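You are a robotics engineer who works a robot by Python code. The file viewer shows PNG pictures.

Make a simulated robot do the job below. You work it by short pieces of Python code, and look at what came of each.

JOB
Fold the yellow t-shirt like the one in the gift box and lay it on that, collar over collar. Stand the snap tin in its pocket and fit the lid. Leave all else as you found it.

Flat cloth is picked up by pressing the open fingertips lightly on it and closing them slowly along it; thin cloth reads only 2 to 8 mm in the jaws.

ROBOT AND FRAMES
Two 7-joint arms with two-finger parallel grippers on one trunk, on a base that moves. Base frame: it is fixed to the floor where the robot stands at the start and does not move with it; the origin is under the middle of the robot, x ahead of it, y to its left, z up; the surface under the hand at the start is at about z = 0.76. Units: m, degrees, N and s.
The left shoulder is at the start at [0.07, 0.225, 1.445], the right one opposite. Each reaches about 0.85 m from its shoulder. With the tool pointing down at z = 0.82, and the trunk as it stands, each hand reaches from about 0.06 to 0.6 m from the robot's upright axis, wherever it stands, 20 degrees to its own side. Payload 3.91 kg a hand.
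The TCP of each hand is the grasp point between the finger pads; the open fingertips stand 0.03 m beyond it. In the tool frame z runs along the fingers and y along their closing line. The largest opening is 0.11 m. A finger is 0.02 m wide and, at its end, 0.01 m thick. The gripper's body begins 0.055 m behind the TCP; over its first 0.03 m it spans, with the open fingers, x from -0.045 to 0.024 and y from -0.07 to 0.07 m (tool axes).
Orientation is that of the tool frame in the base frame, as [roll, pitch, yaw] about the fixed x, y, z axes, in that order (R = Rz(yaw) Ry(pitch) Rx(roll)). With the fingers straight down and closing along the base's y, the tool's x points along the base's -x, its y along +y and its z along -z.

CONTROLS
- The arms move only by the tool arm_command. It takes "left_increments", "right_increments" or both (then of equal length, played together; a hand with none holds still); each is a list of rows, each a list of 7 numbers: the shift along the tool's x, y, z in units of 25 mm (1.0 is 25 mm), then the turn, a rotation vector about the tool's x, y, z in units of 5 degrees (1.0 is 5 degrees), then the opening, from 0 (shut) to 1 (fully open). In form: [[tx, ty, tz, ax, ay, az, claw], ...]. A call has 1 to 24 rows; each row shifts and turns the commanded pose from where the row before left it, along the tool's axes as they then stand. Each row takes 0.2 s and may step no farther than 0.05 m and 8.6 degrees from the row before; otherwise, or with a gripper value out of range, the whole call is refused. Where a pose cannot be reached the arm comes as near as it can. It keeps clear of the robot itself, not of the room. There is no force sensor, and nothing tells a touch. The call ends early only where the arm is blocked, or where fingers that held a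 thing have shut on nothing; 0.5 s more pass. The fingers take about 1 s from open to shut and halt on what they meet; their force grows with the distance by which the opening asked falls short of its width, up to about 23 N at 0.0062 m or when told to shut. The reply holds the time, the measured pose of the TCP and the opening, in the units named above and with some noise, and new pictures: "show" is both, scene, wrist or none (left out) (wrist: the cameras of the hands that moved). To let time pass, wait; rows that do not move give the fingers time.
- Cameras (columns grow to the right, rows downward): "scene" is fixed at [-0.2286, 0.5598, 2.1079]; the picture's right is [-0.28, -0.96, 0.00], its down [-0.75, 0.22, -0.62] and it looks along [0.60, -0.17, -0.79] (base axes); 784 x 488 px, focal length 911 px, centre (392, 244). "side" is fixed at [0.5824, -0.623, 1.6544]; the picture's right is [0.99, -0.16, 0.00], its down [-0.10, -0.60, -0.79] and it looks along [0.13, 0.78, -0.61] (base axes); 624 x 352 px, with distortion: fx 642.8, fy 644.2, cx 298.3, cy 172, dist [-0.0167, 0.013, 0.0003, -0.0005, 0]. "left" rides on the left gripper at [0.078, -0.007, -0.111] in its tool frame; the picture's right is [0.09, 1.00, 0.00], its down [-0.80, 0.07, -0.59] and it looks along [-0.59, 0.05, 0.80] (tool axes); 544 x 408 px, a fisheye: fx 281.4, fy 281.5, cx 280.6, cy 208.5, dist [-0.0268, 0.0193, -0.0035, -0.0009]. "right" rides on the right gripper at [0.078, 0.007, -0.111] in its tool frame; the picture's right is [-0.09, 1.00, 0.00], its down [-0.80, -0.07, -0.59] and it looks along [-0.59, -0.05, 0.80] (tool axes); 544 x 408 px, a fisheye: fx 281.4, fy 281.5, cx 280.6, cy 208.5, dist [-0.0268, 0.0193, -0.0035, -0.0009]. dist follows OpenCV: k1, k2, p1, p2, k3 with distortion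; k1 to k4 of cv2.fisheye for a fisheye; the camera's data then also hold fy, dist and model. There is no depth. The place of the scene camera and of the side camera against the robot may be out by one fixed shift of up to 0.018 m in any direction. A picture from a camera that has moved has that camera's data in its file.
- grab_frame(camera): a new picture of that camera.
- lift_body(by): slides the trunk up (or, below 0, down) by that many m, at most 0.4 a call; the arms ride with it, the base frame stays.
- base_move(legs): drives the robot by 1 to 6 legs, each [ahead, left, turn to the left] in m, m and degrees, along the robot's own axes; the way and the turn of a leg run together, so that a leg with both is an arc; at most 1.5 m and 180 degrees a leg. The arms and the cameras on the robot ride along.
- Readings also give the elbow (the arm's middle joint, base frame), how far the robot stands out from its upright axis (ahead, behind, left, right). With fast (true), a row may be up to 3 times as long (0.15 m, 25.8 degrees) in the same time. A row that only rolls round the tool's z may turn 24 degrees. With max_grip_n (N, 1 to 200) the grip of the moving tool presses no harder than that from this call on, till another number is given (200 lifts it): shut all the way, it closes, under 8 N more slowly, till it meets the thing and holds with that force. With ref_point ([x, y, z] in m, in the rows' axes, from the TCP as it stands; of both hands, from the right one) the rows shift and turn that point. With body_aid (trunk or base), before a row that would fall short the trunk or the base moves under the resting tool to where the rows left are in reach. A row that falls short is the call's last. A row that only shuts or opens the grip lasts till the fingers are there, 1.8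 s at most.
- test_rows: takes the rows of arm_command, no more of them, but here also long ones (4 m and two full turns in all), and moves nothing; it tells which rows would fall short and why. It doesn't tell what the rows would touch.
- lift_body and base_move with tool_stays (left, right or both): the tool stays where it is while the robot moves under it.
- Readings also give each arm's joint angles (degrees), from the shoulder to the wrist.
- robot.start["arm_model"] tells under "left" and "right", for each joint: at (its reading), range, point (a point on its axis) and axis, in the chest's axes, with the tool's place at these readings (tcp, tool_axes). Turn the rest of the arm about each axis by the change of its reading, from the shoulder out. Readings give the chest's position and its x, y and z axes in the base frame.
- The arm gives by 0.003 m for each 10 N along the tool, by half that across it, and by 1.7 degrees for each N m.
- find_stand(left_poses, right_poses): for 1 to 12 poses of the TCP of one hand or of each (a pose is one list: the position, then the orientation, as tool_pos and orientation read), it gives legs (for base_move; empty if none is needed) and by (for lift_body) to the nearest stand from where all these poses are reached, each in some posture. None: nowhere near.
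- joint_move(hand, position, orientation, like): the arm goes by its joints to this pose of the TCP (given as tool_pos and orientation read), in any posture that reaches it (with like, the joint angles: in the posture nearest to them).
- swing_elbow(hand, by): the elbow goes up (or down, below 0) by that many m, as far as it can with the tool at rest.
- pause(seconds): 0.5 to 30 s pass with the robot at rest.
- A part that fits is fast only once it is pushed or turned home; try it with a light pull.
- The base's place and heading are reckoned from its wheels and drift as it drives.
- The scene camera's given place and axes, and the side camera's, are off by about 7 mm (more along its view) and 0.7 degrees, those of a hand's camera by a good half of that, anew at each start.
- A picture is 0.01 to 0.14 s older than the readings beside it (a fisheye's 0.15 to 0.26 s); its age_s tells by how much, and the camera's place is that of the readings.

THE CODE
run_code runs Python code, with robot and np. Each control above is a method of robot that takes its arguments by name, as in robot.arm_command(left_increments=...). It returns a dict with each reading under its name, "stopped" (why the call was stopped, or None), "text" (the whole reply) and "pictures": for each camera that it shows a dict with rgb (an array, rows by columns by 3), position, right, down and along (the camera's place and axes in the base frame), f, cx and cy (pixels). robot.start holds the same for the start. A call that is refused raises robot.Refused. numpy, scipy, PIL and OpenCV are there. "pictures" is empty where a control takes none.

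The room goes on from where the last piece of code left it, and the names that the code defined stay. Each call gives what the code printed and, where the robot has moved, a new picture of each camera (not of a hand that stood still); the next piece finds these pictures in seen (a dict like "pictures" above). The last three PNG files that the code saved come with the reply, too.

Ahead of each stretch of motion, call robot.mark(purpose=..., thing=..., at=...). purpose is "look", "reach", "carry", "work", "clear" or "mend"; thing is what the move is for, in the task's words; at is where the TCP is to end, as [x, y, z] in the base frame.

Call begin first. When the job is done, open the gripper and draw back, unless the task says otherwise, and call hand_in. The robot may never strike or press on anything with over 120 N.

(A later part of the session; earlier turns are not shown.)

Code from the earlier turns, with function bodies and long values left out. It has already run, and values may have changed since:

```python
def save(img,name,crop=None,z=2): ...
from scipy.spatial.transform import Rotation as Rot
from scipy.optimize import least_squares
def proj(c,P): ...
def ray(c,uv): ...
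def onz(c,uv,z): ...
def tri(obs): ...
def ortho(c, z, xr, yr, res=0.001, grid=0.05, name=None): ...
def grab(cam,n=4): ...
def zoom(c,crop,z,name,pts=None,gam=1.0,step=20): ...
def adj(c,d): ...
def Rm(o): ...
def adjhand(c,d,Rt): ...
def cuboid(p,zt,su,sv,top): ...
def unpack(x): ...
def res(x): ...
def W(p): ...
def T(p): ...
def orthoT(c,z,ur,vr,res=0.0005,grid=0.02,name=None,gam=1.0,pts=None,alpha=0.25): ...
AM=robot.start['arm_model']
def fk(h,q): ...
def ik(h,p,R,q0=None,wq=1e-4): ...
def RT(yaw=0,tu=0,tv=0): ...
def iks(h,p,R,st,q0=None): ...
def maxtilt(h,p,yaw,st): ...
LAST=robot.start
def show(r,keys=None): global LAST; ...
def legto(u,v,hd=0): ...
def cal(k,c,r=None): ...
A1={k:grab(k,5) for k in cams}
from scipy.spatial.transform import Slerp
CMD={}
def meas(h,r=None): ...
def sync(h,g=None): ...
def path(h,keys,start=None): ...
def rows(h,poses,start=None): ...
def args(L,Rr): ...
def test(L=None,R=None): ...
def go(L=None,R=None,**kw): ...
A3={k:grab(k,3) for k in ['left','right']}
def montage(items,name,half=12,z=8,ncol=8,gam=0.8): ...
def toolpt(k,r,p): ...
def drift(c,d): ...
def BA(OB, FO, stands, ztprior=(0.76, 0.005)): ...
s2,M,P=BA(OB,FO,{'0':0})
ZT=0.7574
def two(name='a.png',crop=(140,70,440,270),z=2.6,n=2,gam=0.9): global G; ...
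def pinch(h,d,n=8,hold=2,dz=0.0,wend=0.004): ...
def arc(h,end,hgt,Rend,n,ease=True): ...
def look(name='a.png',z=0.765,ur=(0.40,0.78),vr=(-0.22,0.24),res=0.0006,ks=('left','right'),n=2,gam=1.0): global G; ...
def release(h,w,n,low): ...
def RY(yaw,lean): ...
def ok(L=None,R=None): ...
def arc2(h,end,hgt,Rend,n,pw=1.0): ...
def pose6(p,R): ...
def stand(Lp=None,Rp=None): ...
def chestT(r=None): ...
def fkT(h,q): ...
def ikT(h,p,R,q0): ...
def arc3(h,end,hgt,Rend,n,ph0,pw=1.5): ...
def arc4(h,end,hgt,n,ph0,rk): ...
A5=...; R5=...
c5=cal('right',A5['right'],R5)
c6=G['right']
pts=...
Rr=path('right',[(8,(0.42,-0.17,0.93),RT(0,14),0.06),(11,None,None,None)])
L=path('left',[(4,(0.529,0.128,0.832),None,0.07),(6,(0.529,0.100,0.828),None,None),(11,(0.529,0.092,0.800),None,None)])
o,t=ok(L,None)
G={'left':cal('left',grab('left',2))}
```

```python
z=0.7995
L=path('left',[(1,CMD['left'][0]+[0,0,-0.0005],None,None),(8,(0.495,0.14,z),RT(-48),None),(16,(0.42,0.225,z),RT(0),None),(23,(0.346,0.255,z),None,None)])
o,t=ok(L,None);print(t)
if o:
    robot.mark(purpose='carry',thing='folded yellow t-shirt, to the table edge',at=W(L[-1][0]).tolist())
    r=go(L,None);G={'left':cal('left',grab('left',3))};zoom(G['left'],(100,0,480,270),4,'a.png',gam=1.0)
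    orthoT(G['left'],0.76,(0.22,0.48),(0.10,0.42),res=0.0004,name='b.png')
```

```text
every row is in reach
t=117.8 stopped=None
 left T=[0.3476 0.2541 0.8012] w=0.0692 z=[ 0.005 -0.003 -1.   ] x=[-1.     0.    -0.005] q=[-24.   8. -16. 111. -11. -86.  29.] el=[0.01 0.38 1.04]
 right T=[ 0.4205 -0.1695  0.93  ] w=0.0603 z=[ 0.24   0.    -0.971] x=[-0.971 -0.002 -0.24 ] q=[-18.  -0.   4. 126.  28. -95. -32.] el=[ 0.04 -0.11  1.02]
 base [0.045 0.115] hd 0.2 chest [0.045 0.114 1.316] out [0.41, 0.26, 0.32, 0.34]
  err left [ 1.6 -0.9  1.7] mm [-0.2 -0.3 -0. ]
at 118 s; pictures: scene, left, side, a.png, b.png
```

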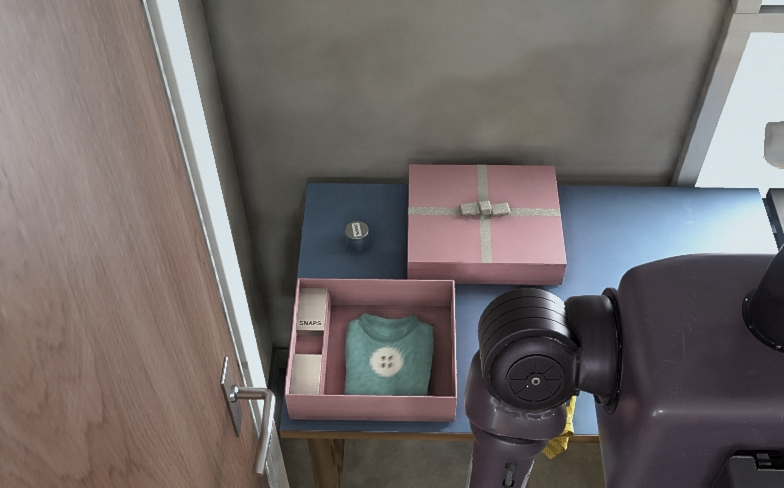

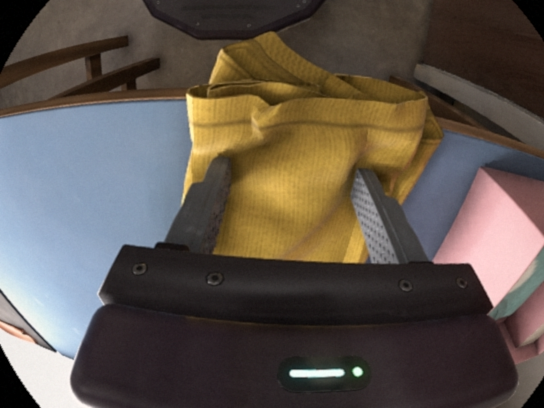

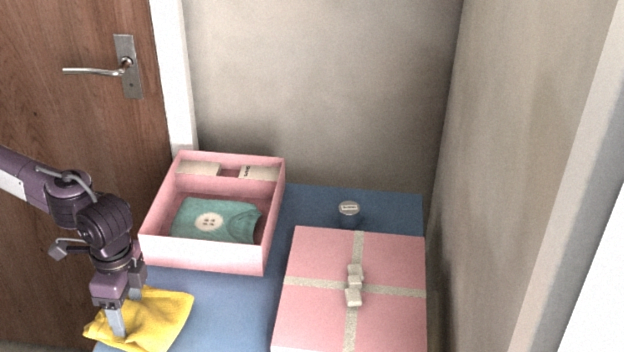

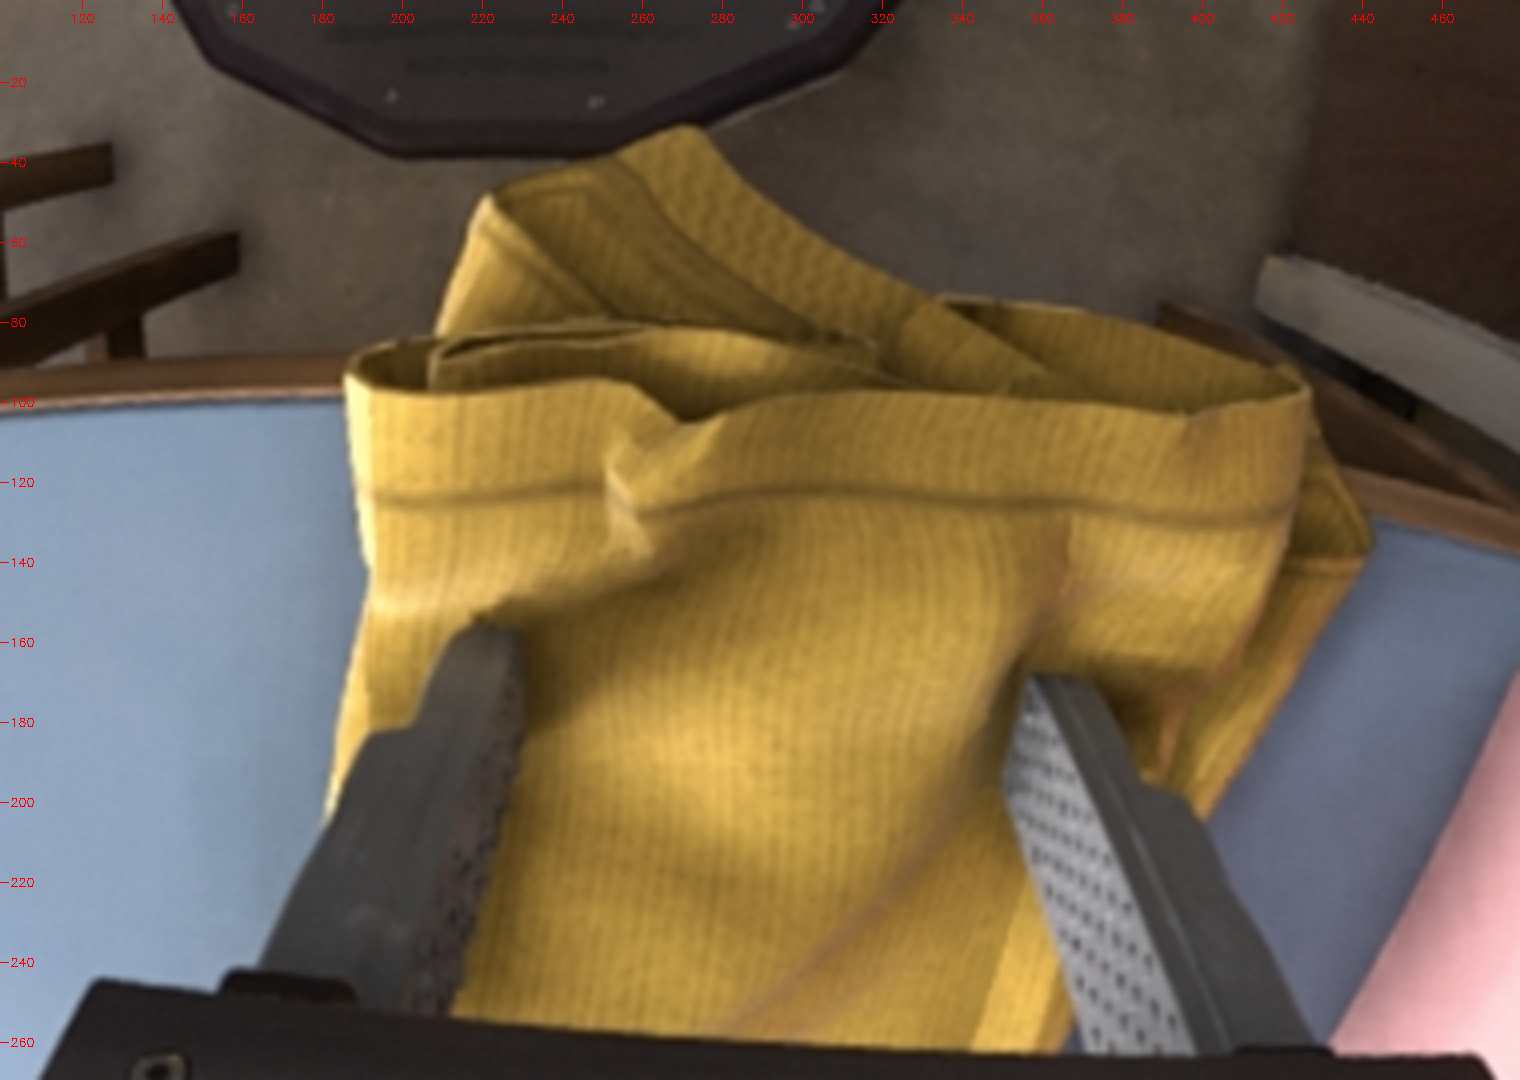

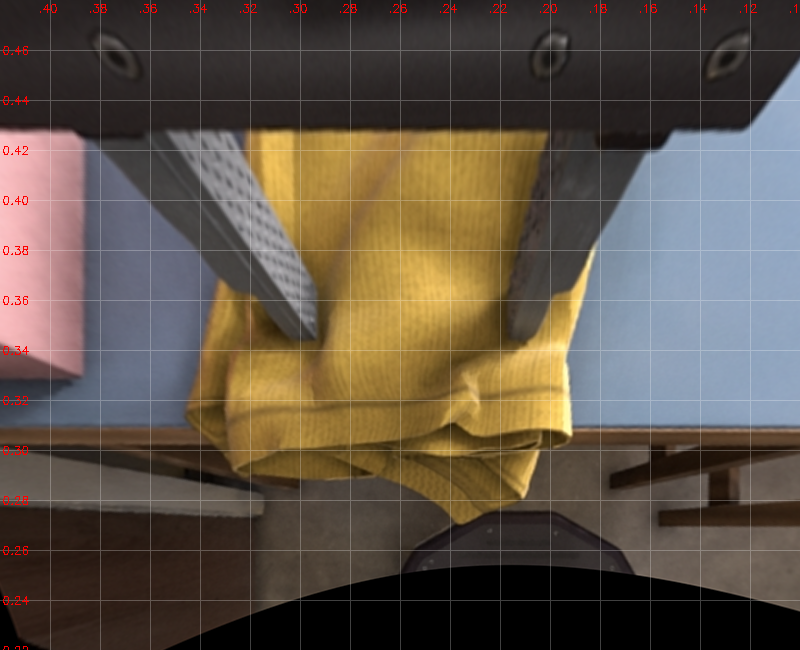

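```python
Gs={k:cal(k,grab(k,5)) for k in('side','scene','right')}
zoom(Gs['side'],(60,260,220,352),9,'a.png',gam=1.6)
orthoT(Gs['side'],0.768,(0.22,0.48),(0.10,0.42),res=0.0004,name='b.png',gam=1.5)
zoom(Gs['right'],(400,0,544,200),5,'c.png',gam=0.9)
```

```text
at 118 s; pictures: a.png, b.png, c.png
```

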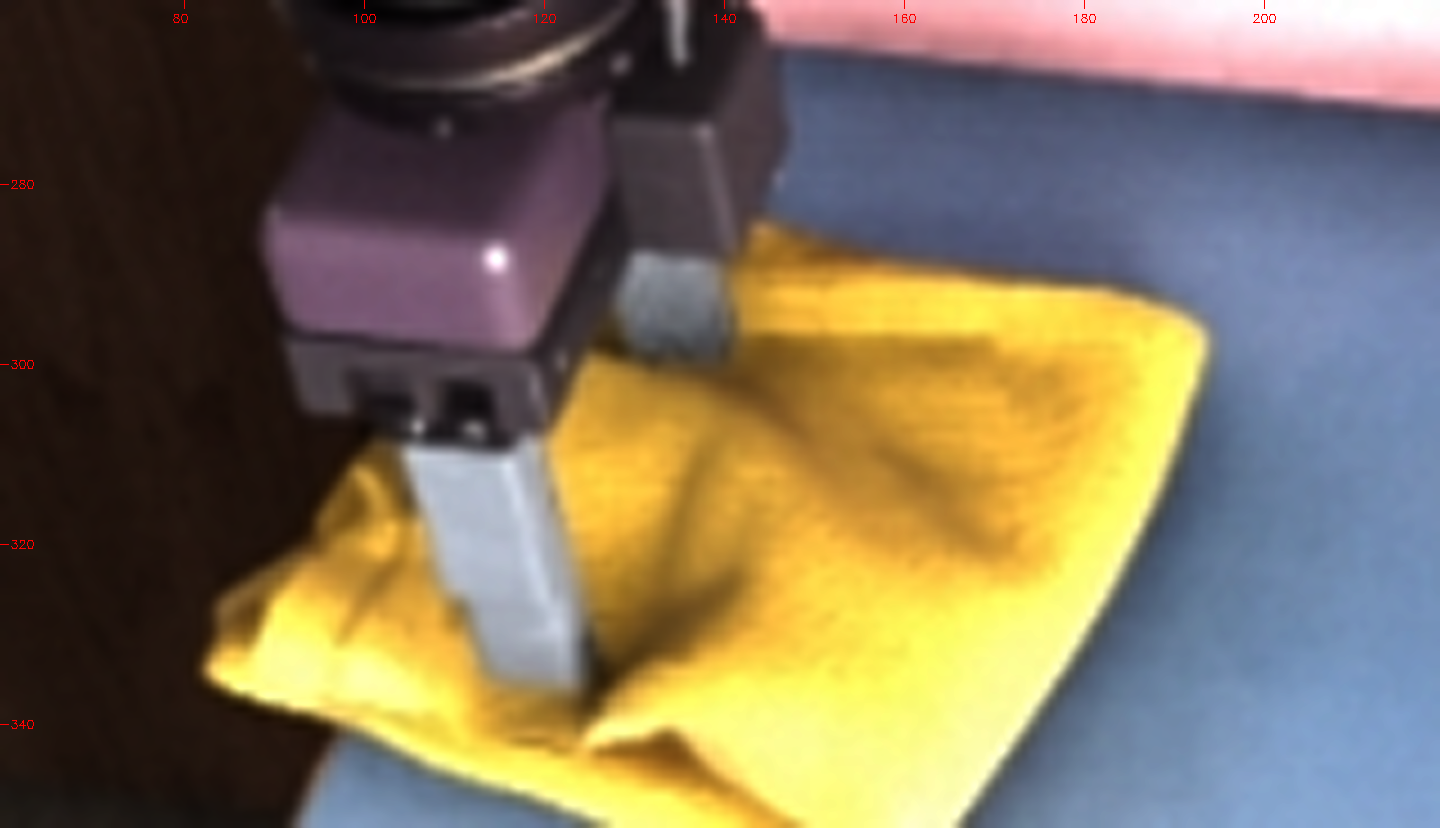

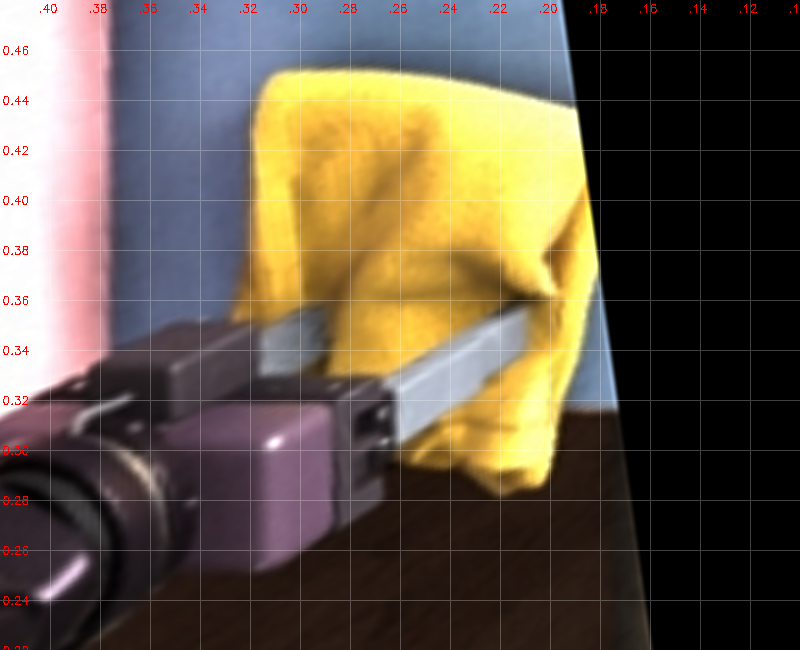

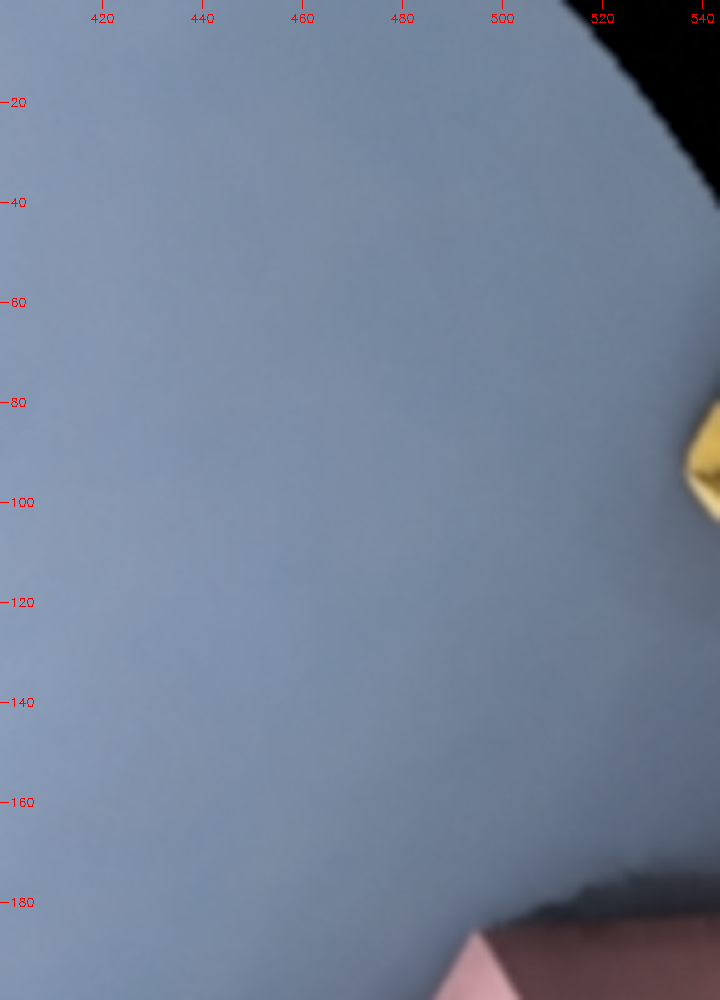

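```python
L=path('left',[(2,(0.346,0.255,0.7988),RT(0,0,-2.2),None),(8,(0.325,0.255,0.7988),None,None)])
o,t=ok(L,None);print(t)
if o:
    robot.mark(purpose='carry',thing='folded yellow t-shirt, to the table edge',at=W(L[-1][0]).tolist())
    r=go(L,None);G={k:cal(k,grab(k,3)) for k in('left','side')};zoom(G['side'],(50,260,210,352),9,'a.png',gam=1.6)
    orthoT(G['left'],0.76,(0.22,0.48),(0.10,0.42),res=0.0004,name='b.png')
```

```text
every row is in reach
t=119.7 stopped=None
 left T=[0.3263 0.2549 0.8004] w=0.0692 z=[ 0.007 -0.038 -0.999] x=[-1.    -0.002 -0.007] q=[-29.   7. -14. 114. -12. -83.  27.] el=[-0.01  0.37  1.04]
 right T=[ 0.4205 -0.1695  0.93  ] w=0.0603 z=[ 0.24   0.    -0.971] x=[-0.971 -0.002 -0.24 ] q=[-18.  -0.   4. 126.  28. -95. -32.] el=[ 0.04 -0.11  1.02]
 base [0.045 0.115] hd 0.2 chest [0.045 0.114 1.316] out [0.41, 0.26, 0.32, 0.34]
  err left [ 1.3 -0.1  1.6] mm [ 0.  -0.4  0.1]
at 120 s; pictures: scene, left, side, a.png, b.png
```

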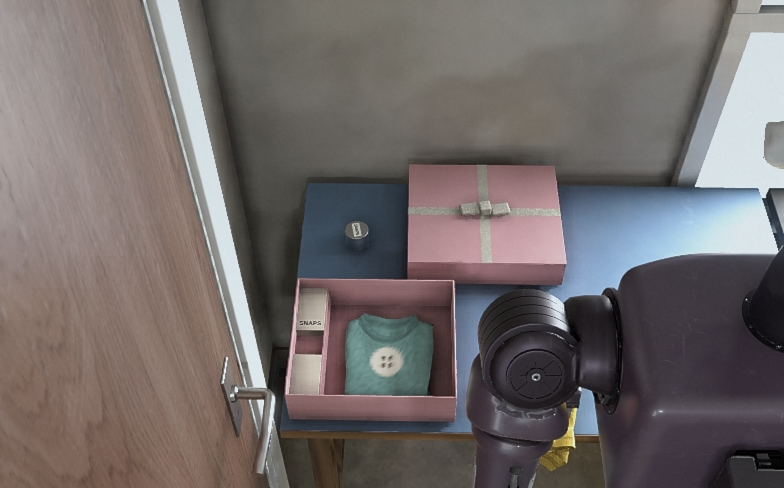

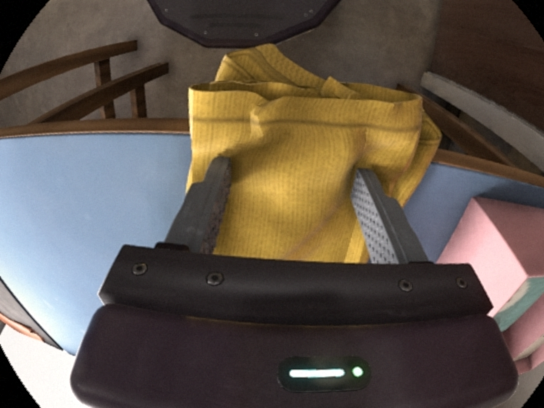

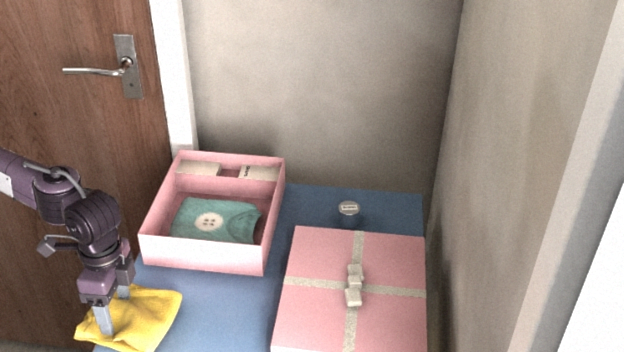

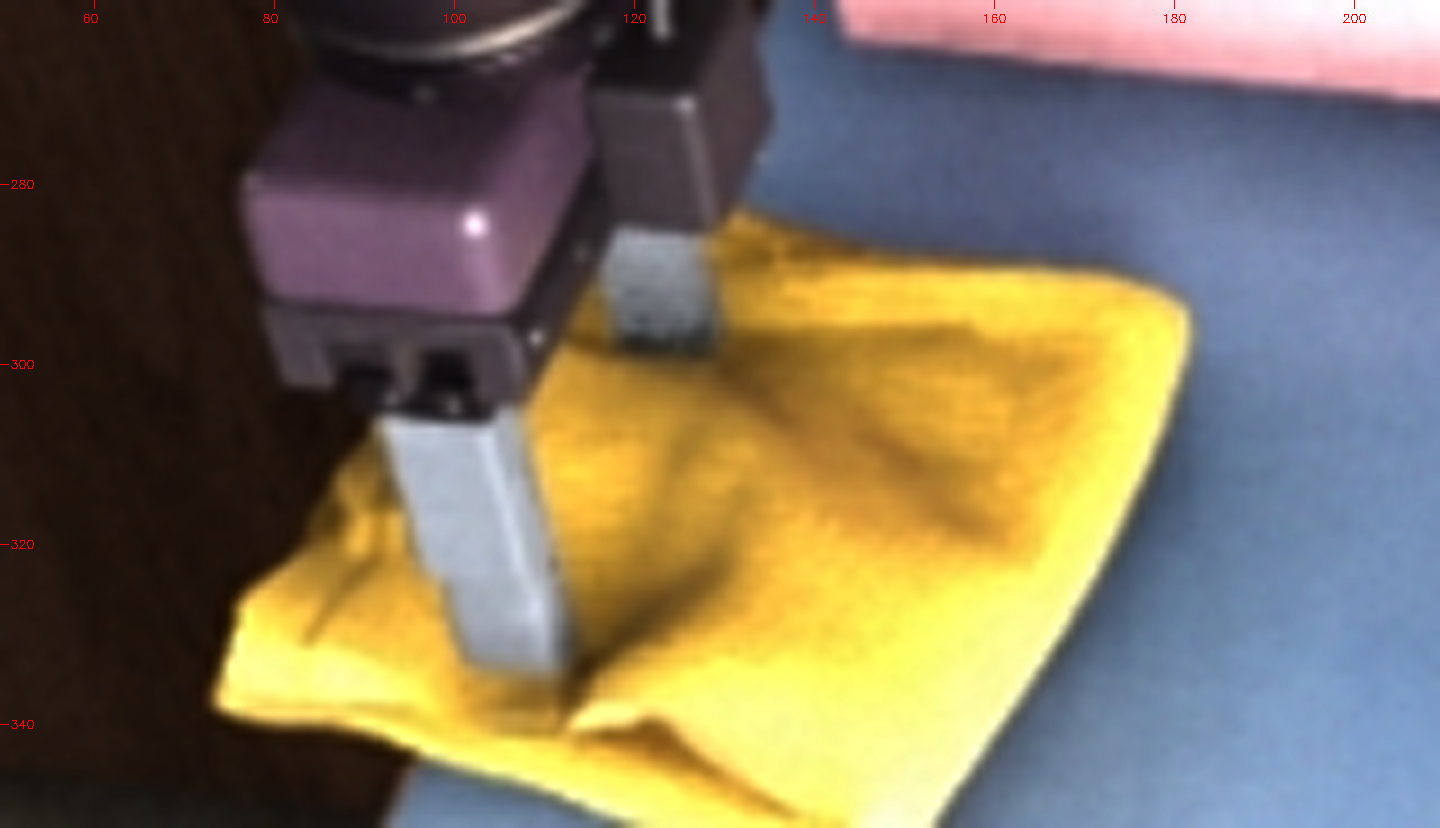

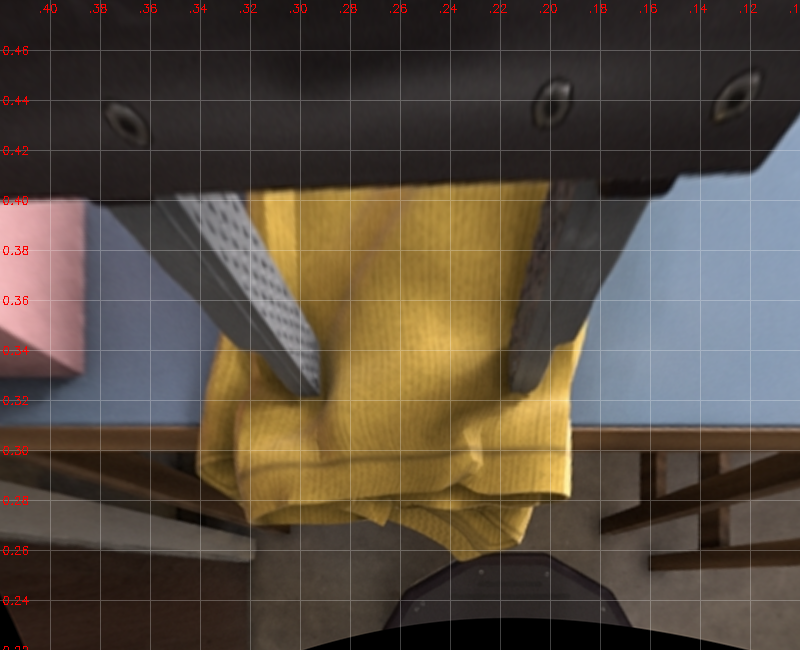

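```python
RG=Rot.from_euler('z',-11,degrees=True).as_matrix()@RT(-90,88);ax=RG[:,2]
tipG=np.array([0.304,0.270,0.7655]);pG=tipG-0.03*ax;print(RG,pG)
sl=Slerp([0,1],Rot.from_matrix([RT(0),RG]));Rs=lambda s:sl(s).as_matrix()
L=path('left',[(4,(0.324,0.255,0.835),RT(0),None),(9,(0.27,0.27,0.865),Rs(0.27),0.08),(16,(0.20,0.287,0.82),Rs(0.70),0.09),(22,pG-0.075*ax,RG,0.09)])
t=test(L,None)
```

```text
[[ 0.1908  0.0343  0.981 ]
 [ 0.9816 -0.0067 -0.1907]
 [-0.      0.9994 -0.0349]] [0.2746 0.2757 0.7665]
left_increments 22 max step 0.016 m 7.7 deg
left hand would fall short: row 14, 15, 16, 17, 18, 19, 20, 21, 22 (row 14: joint 3, 6 at its end (1 is at the shoulder); short by 0.007 m and 4.0 degrees; another posture of the arm reaches the last pose; with body_aid the robot looks for a place from which the rows are in reach)
at 121 s; pictures: scene, side
```

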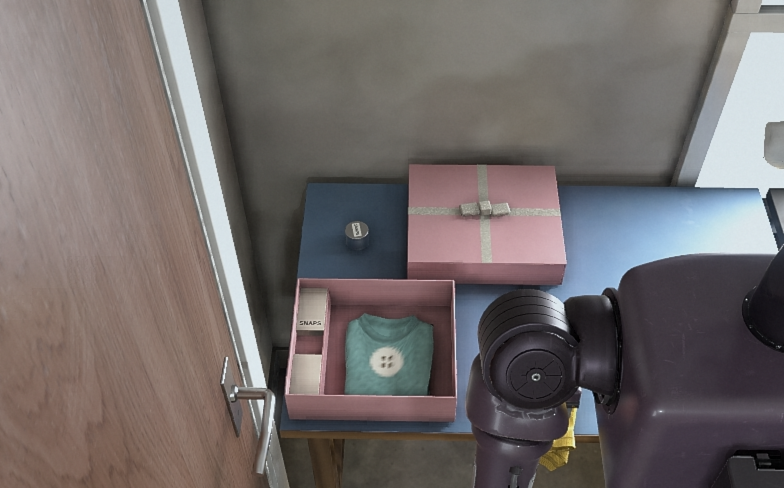

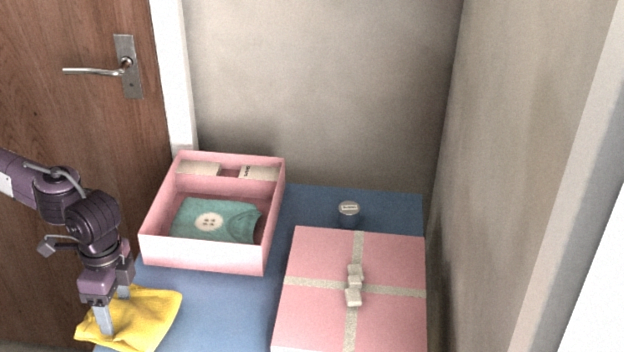

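```python
def RP(psi,yaw,pitch): return Rot.from_euler('z',psi,degrees=True).as_matrix()@RT(yaw,pitch)
def ppath(h,keys,start_ang,start=None):
    """keys: (row,pos,(psi,yaw,pitch),g)"""
    base=path(h,[(k[0],k[1],None,k[3]) for k in keys],start);t=[0]+[k[0] for k in keys];A=np.array([start_ang]+[k[2] for k in keys],float)
    return [(p,RP(*[np.interp(i+1,t,A[:,j]) for j in range(3)]),g) for i,(p,R,g) in enumerate(base)]
def trace(h,poses,every=2):
    q=np.array(LAST[h+'_joint angles'])
    for i,(p,R,g) in enumerate(poses):
        q,e=ikT(h,p,R,q)
        if i%every==every-1 or i==len(poses)-1:print(i+1,np.round(q),round(e,4),np.round(fkT(h,q)[2][3],2))
L=ppath('left',[(4,(0.324,0.255,0.83),(0,0,0),None),(10,(0.275,0.275,0.845),(-11,-22,35),0.08),(17,(0.215,0.287,0.80),(-11,-66,70),0.09),(22,pG-0.075*ax,(-11,-90,88),0.09)],(0,0,0))
trace('left',L);t=test(L,None)
```

```text
2 [-28.   9. -16. 115. -11. -86.  29.] 0.0 [-0.01  0.38  1.04]
4 [-28.   9. -16. 119. -11. -89.  29.] 0.0 [-0.01  0.38  1.05]
6 [-32.  27. -24. 125.  -7. -75.  32.] 0.0 [-0.02  0.47  1.08]
8 [-29.  48. -45. 129.  23. -59.  19.] 0.0 [0.02 0.55 1.13]
10 [-33.  53. -53. 128.  41. -39.   1.] 0.0 [0.01 0.57 1.15]
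12 [-36.  53. -58. 123.  51. -22. -14.] 0.0 [0.   0.57 1.15]
14 [-37.  49. -62. 113.  57.  -5. -24.] 0.0 [-0.01  0.55  1.14]
16 [-36.  44. -65. 100.  63.  10. -31.] 0.0 [-0.02  0.53  1.13]
18 [-34.  37. -66.  87.  69.  21. -35.] 0.0 [-0.02  0.5   1.1 ]
20 [-33.  29. -64.  72.  75.  31. -36.] 0.0 [-0.03  0.47  1.08]
22 [-31.  19. -59.  56.  82.  43. -35.] 0.0 [-0.03  0.42  1.06]
left_increments 22 max step 0.013 m 8.0 deg
every row is in reach
at 121 s; pictures: scene, side
```

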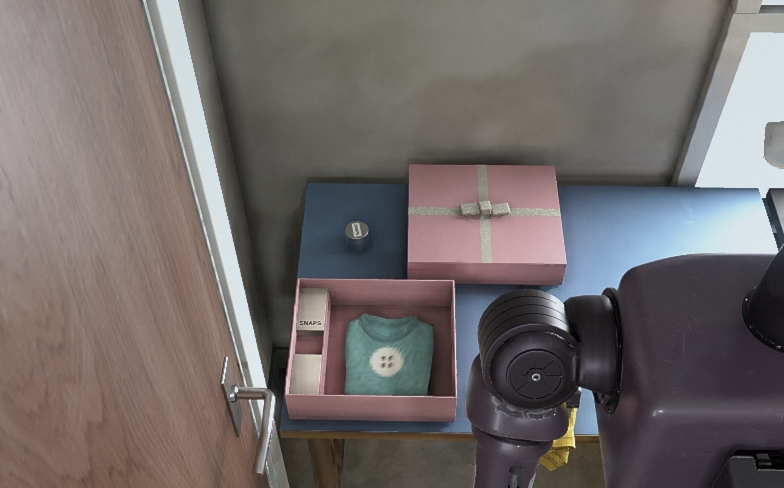

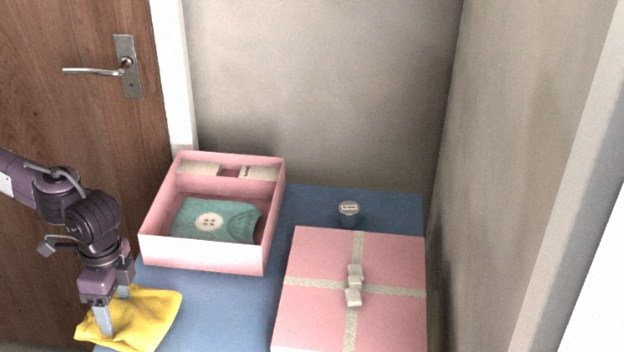

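```python
cs,cd=cal('scene',A1['scene']),cal('side',A3.get('side',A1['side']))
for n,a,b in[('end',(260,472),(64,70)),('bend',(270,393),(122,72)),('rose',(233,393),(127,62))]:
    p,e=tri([(cs,a),(cd,b)]);print(n,T(p),e)
def trace2(h,poses,every=2,qn=(-20,3,-8,100,0,-50,0)):
    q=np.array(LAST[h+'_joint angles']);c,Rc=chestT();m=AM[h];lo,hi=np.array(m['range']).T
    for i,(p,R,g) in enumerate(poses):
        def f(x):
            pp,RR,_=fk(h,x);return np.r_[Rc@pp+c-p,0.2*Rot.from_matrix(Rc@RR@R.T).as_rotvec(),1e-3*np.radians(x-q),1e-3*np.radians(x[[1,4]]-[3,0])]
        s=least_squares(f,np.clip(q,lo+3,hi-3),bounds=(lo+2,hi-2));q=s.x
        if i%every==every-1 or i==len(poses)-1:print(i+1,np.round(q),round(np.linalg.norm(s.fun[:6]),4),np.round(fkT(h,q)[2][3],2))
trace2('left',L)
L2=ppath('left',[(4,(0.324,0.255,0.825),(-15,15,0),None),(10,(0.27,0.285,0.825),(-18,-10,32),0.08),(17,(0.21,0.295,0.785),(-13,-58,70),0.09),(22,pG-0.075*ax,(-11,-90,88),0.09)],(-15,15,0))
trace('left',L2);t=test(L2,None)
```

```text
end [0.1138 0.6493 1.0177] [array([0.4, 0.5]), array([ 0.3, -0.2])]
bend [0.2324 0.6517 1.0173] [array([-1.4, -2.1]), array([-1.3,  1.1])]
rose [0.2283 0.6996 1.017 ] [array([0.1, 0.1]), array([ 0., -0.])]
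2 [-28.  10. -18. 116.  -4. -86.  24.] 0.0 [-0.01  0.38  1.04]
4 [-28.  10. -18. 119.  -2. -89.  23.] 0.0 [-0.01  0.38  1.05]
6 [-33.  25. -25. 125.   2. -75.  22.] 0.0 [-0.02  0.46  1.07]
8 [-42.  32. -31. 129.  25. -56.  -2.] 0.0 [-0.05  0.49  1.11]
10 [-60.  17. -17. 129.  14. -32. -23.] 0.0 [-0.13  0.42  1.16]
12 [-64.  23. -19. 125.  18. -13. -32.] 0.0 [-0.13  0.45  1.18]
14 [-64.  25. -22. 116.  23.   6. -41.] 0.0 [-0.13  0.46  1.18]
16 [-64.  17. -17. 105.  16.  25. -55.] 0.0 [-0.14  0.42  1.17]
18 [-61.  10. -12.  95.   6.  40. -71.] 0.0 [-0.14  0.39  1.16]
20 [-56.   8. -10.  84.   3.  53. -82.] 0.0 [-0.13  0.38  1.13]
22 [-51.   7. -10.  75.   3.  64. -91.] 0.0 [-0.11  0.37  1.11]
2 [-28.   9. -16. 115. -10. -86.  29.] 0.0 [-0.01  0.38  1.04]
4 [-28.   9. -16. 118. -11. -88.  29.] 0.0 [-0.01  0.38  1.04]
6 [-35.  19. -17. 123. -11. -73.  27.] 0.0 [-0.04  0.43  1.07]
8 [-43.  34. -23. 126.   3. -54.  20.] 0.0 [-0.05  0.5   1.12]
10 [-51.  41. -26. 126.  16. -35.   7.] 0.0 [-0.06  0.53  1.16]
12 [-55.  43. -31. 121.  27. -16.  -8.] 0.0 [-0.07  0.53  1.17]
14 [-55.  40. -35. 112.  34.   3. -21.] 0.0 [-0.07  0.52  1.17]
16 [-52.  35. -39.  99.  41.  21. -30.] 0.0 [-0.08  0.5   1.15]
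18 [-48.  30. -41.  88.  47.  34. -39.] 0.0 [-0.08  0.48  1.13]
20 [-44.  24. -42.  77.  53.  45. -46.] 0.0 [-0.07  0.45  1.1 ]
22 [-41.  16. -39.  66.  59.  56. -51.] 0.0 [-0.07  0.41  1.08]
left_increments 22 max step 0.014 m 8.6 deg
every row is in reach
at 121 s; pictures: scene, side
```

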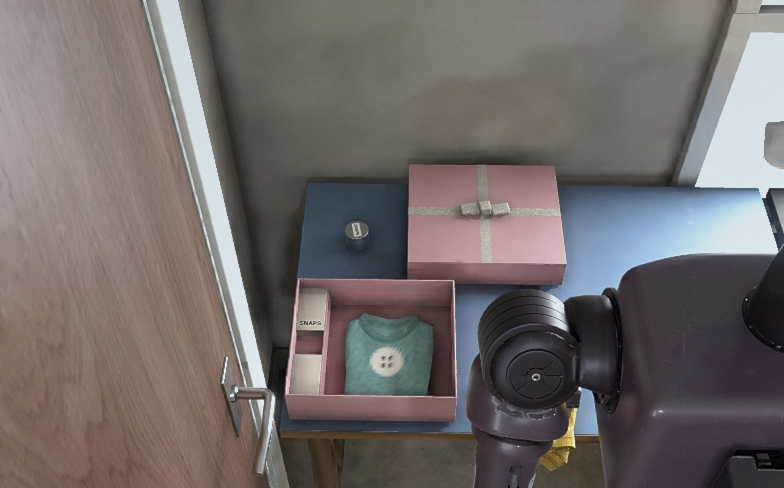

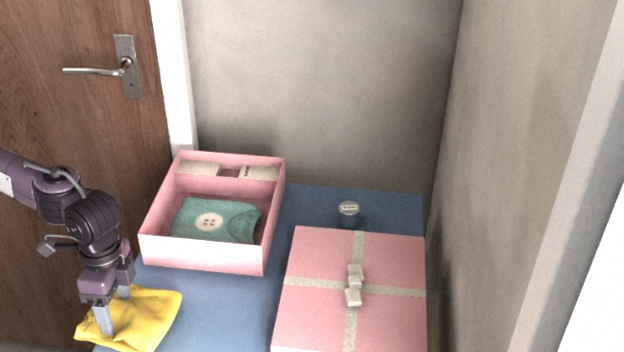

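```python
L2=ppath('left',[(4,(0.324,0.255,0.838),(-20,20,0),None),(11,(0.258,0.285,0.842),(-22,-10,34),0.08),(18,(0.205,0.293,0.790),(-14,-56,70),0.09),(24,pG-0.075*ax,(-11,-90,88),0.09)],(-20,20,0))
t=test(L2,None)
if 'every row' in t['text']:
    robot.mark(purpose='reach',thing='collar end of the folded yellow t-shirt',at=W(pG).tolist())
    r=go(L2[:11],None);G={k:cal(k,grab(k,2)) for k in('left','side')};zoom(G['side'],(20,240,210,352),7,'a.png',gam=1.5)
```

```text
left_increments 24 max step 0.014 m 8.1 deg
every row is in reach
t=124.2 stopped=None
 left T=[0.2578 0.2855 0.842 ] w=0.0800 z=[ 0.522 -0.209 -0.827] x=[-0.691  0.466 -0.553] q=[-53.  50. -29. 130.  21. -32.   7.] el=[-0.04  0.56  1.18]
 right T=[ 0.4206 -0.1687  0.9303] w=0.0603 z=[ 0.24   0.    -0.971] x=[-0.971 -0.002 -0.24 ] q=[-18.  -0.   4. 126.  28. -95. -32.] el=[ 0.04 -0.11  1.02]
 base [0.045 0.115] hd 0.2 chest [0.044 0.115 1.315] out [0.41, 0.26, 0.53, 0.34]
  err left [-0.2  0.5 -0. ] mm [-0.02 -0.21  0.07]
at 124 s; pictures: scene, left, side, a.png
```

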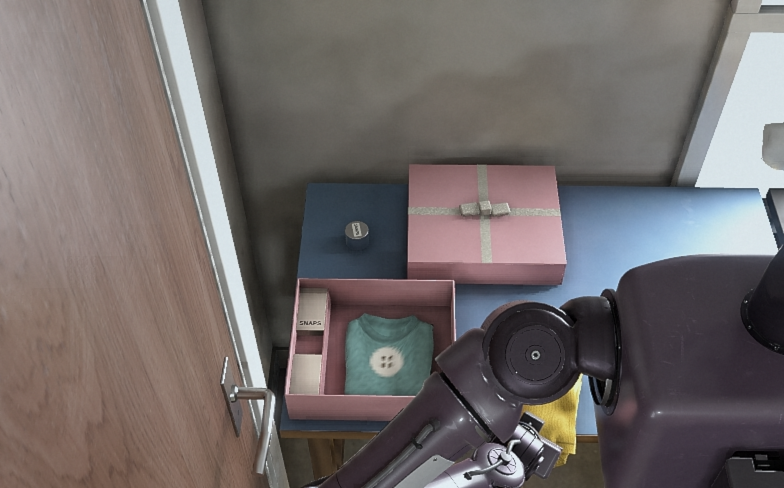

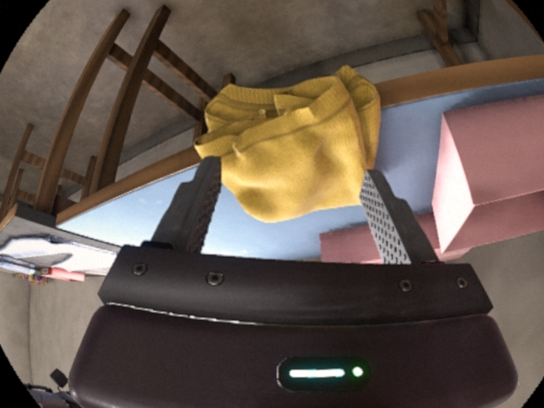

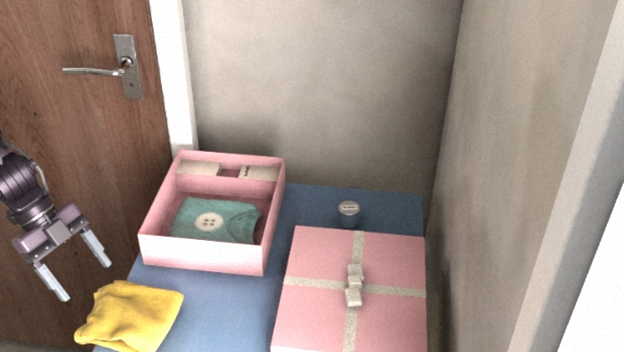

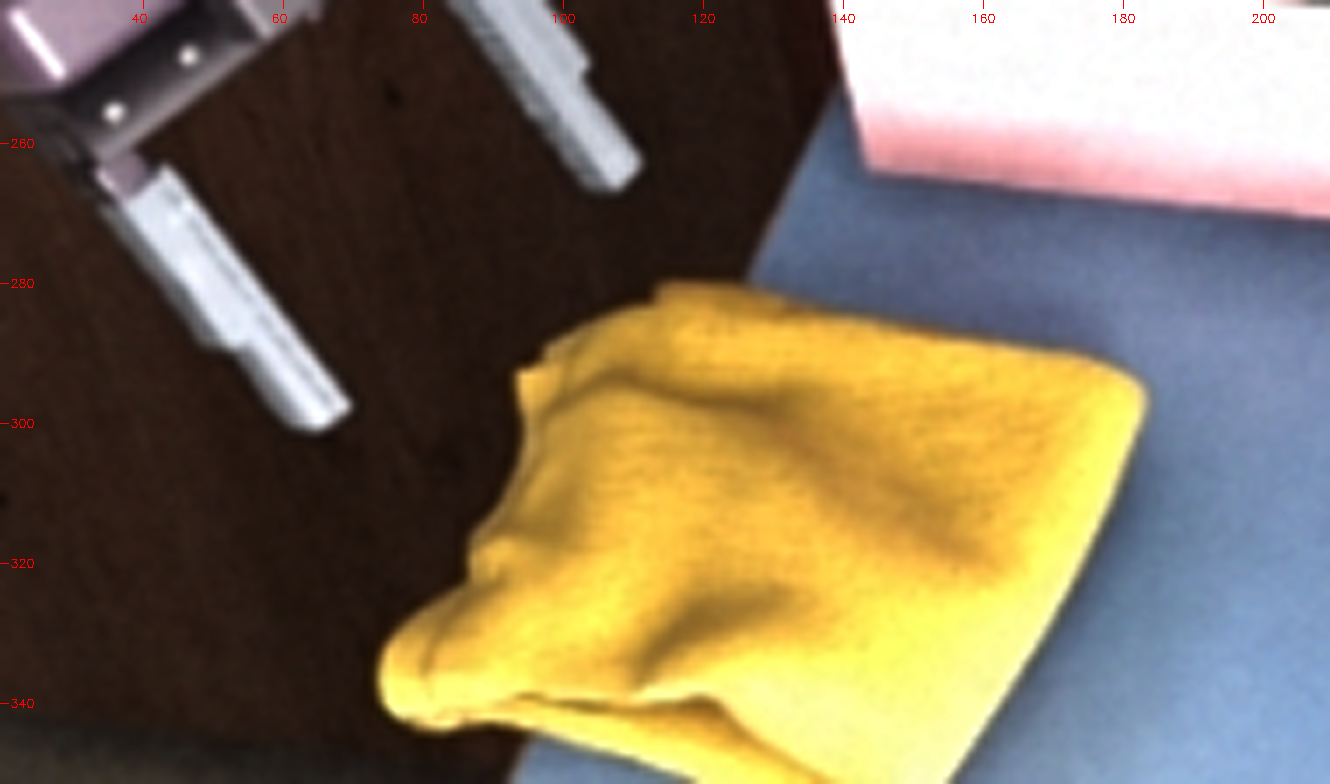

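```python
A8={'left':grab('left',4)};R8=dict(LAST);c8=cal('left',A8['left']);zoom(c8,(180,50,400,235),6.5,'b.png',gam=1.1)
trace('left',L2[11:]);o,t=ok(L2[11:],None);print(t)
if o:
    r=go(L2[11:],None);A9={'left':grab('left',4)};R9=dict(LAST);G={'left':cal('left',A9['left'])};zoom(G['left'],(150,20,430,270),4.5,'a.png',gam=1.0)
```

```text
2 [-56.  49. -34. 124.  31. -14.  -7.] 0.0 [-0.05  0.56  1.19]
4 [-55.  44. -39. 113.  37.   4. -19.] 0.0 [-0.06  0.54  1.17]
6 [-51.  38. -42. 100.  43.  21. -28.] 0.0 [-0.07  0.51  1.15]
8 [-48.  32. -44.  90.  49.  32. -36.] 0.0 [-0.07  0.49  1.13]
10 [-44.  27. -44.  80.  54.  41. -42.] 0.0 [-0.07  0.46  1.11]
12 [-41.  20. -43.  70.  59.  50. -47.] 0.0 [-0.07  0.43  1.09]
13 [-40.  17. -41.  65.  62.  55. -49.] 0.0 [-0.06  0.41  1.08]
every row is in reach
t=127.2 stopped=None
 left T=[0.2008 0.29   0.7685] w=0.0902 z=[ 0.981 -0.191 -0.031] x=[0.191 0.982 0.002] q=[-38.  16. -44.  63.  66.  54. -46.] el=[-0.06  0.41  1.08]
 right T=[ 0.4201 -0.1692  0.9302] w=0.0603 z=[ 0.242  0.    -0.97 ] x=[-0.97  -0.002 -0.242] q=[-18.  -0.   4. 126.  28. -95. -32.] el=[ 0.04 -0.11  1.02]
 base [0.045 0.115] hd 0.2 chest [0.044 0.115 1.316] out [0.41, 0.26, 0.38, 0.34]
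  err left [-0.2 -0.  -0.7] mm [ 0.06 -0.22 -0.  ]
at 127 s; pictures: scene, left, side, b.png, a.png
```

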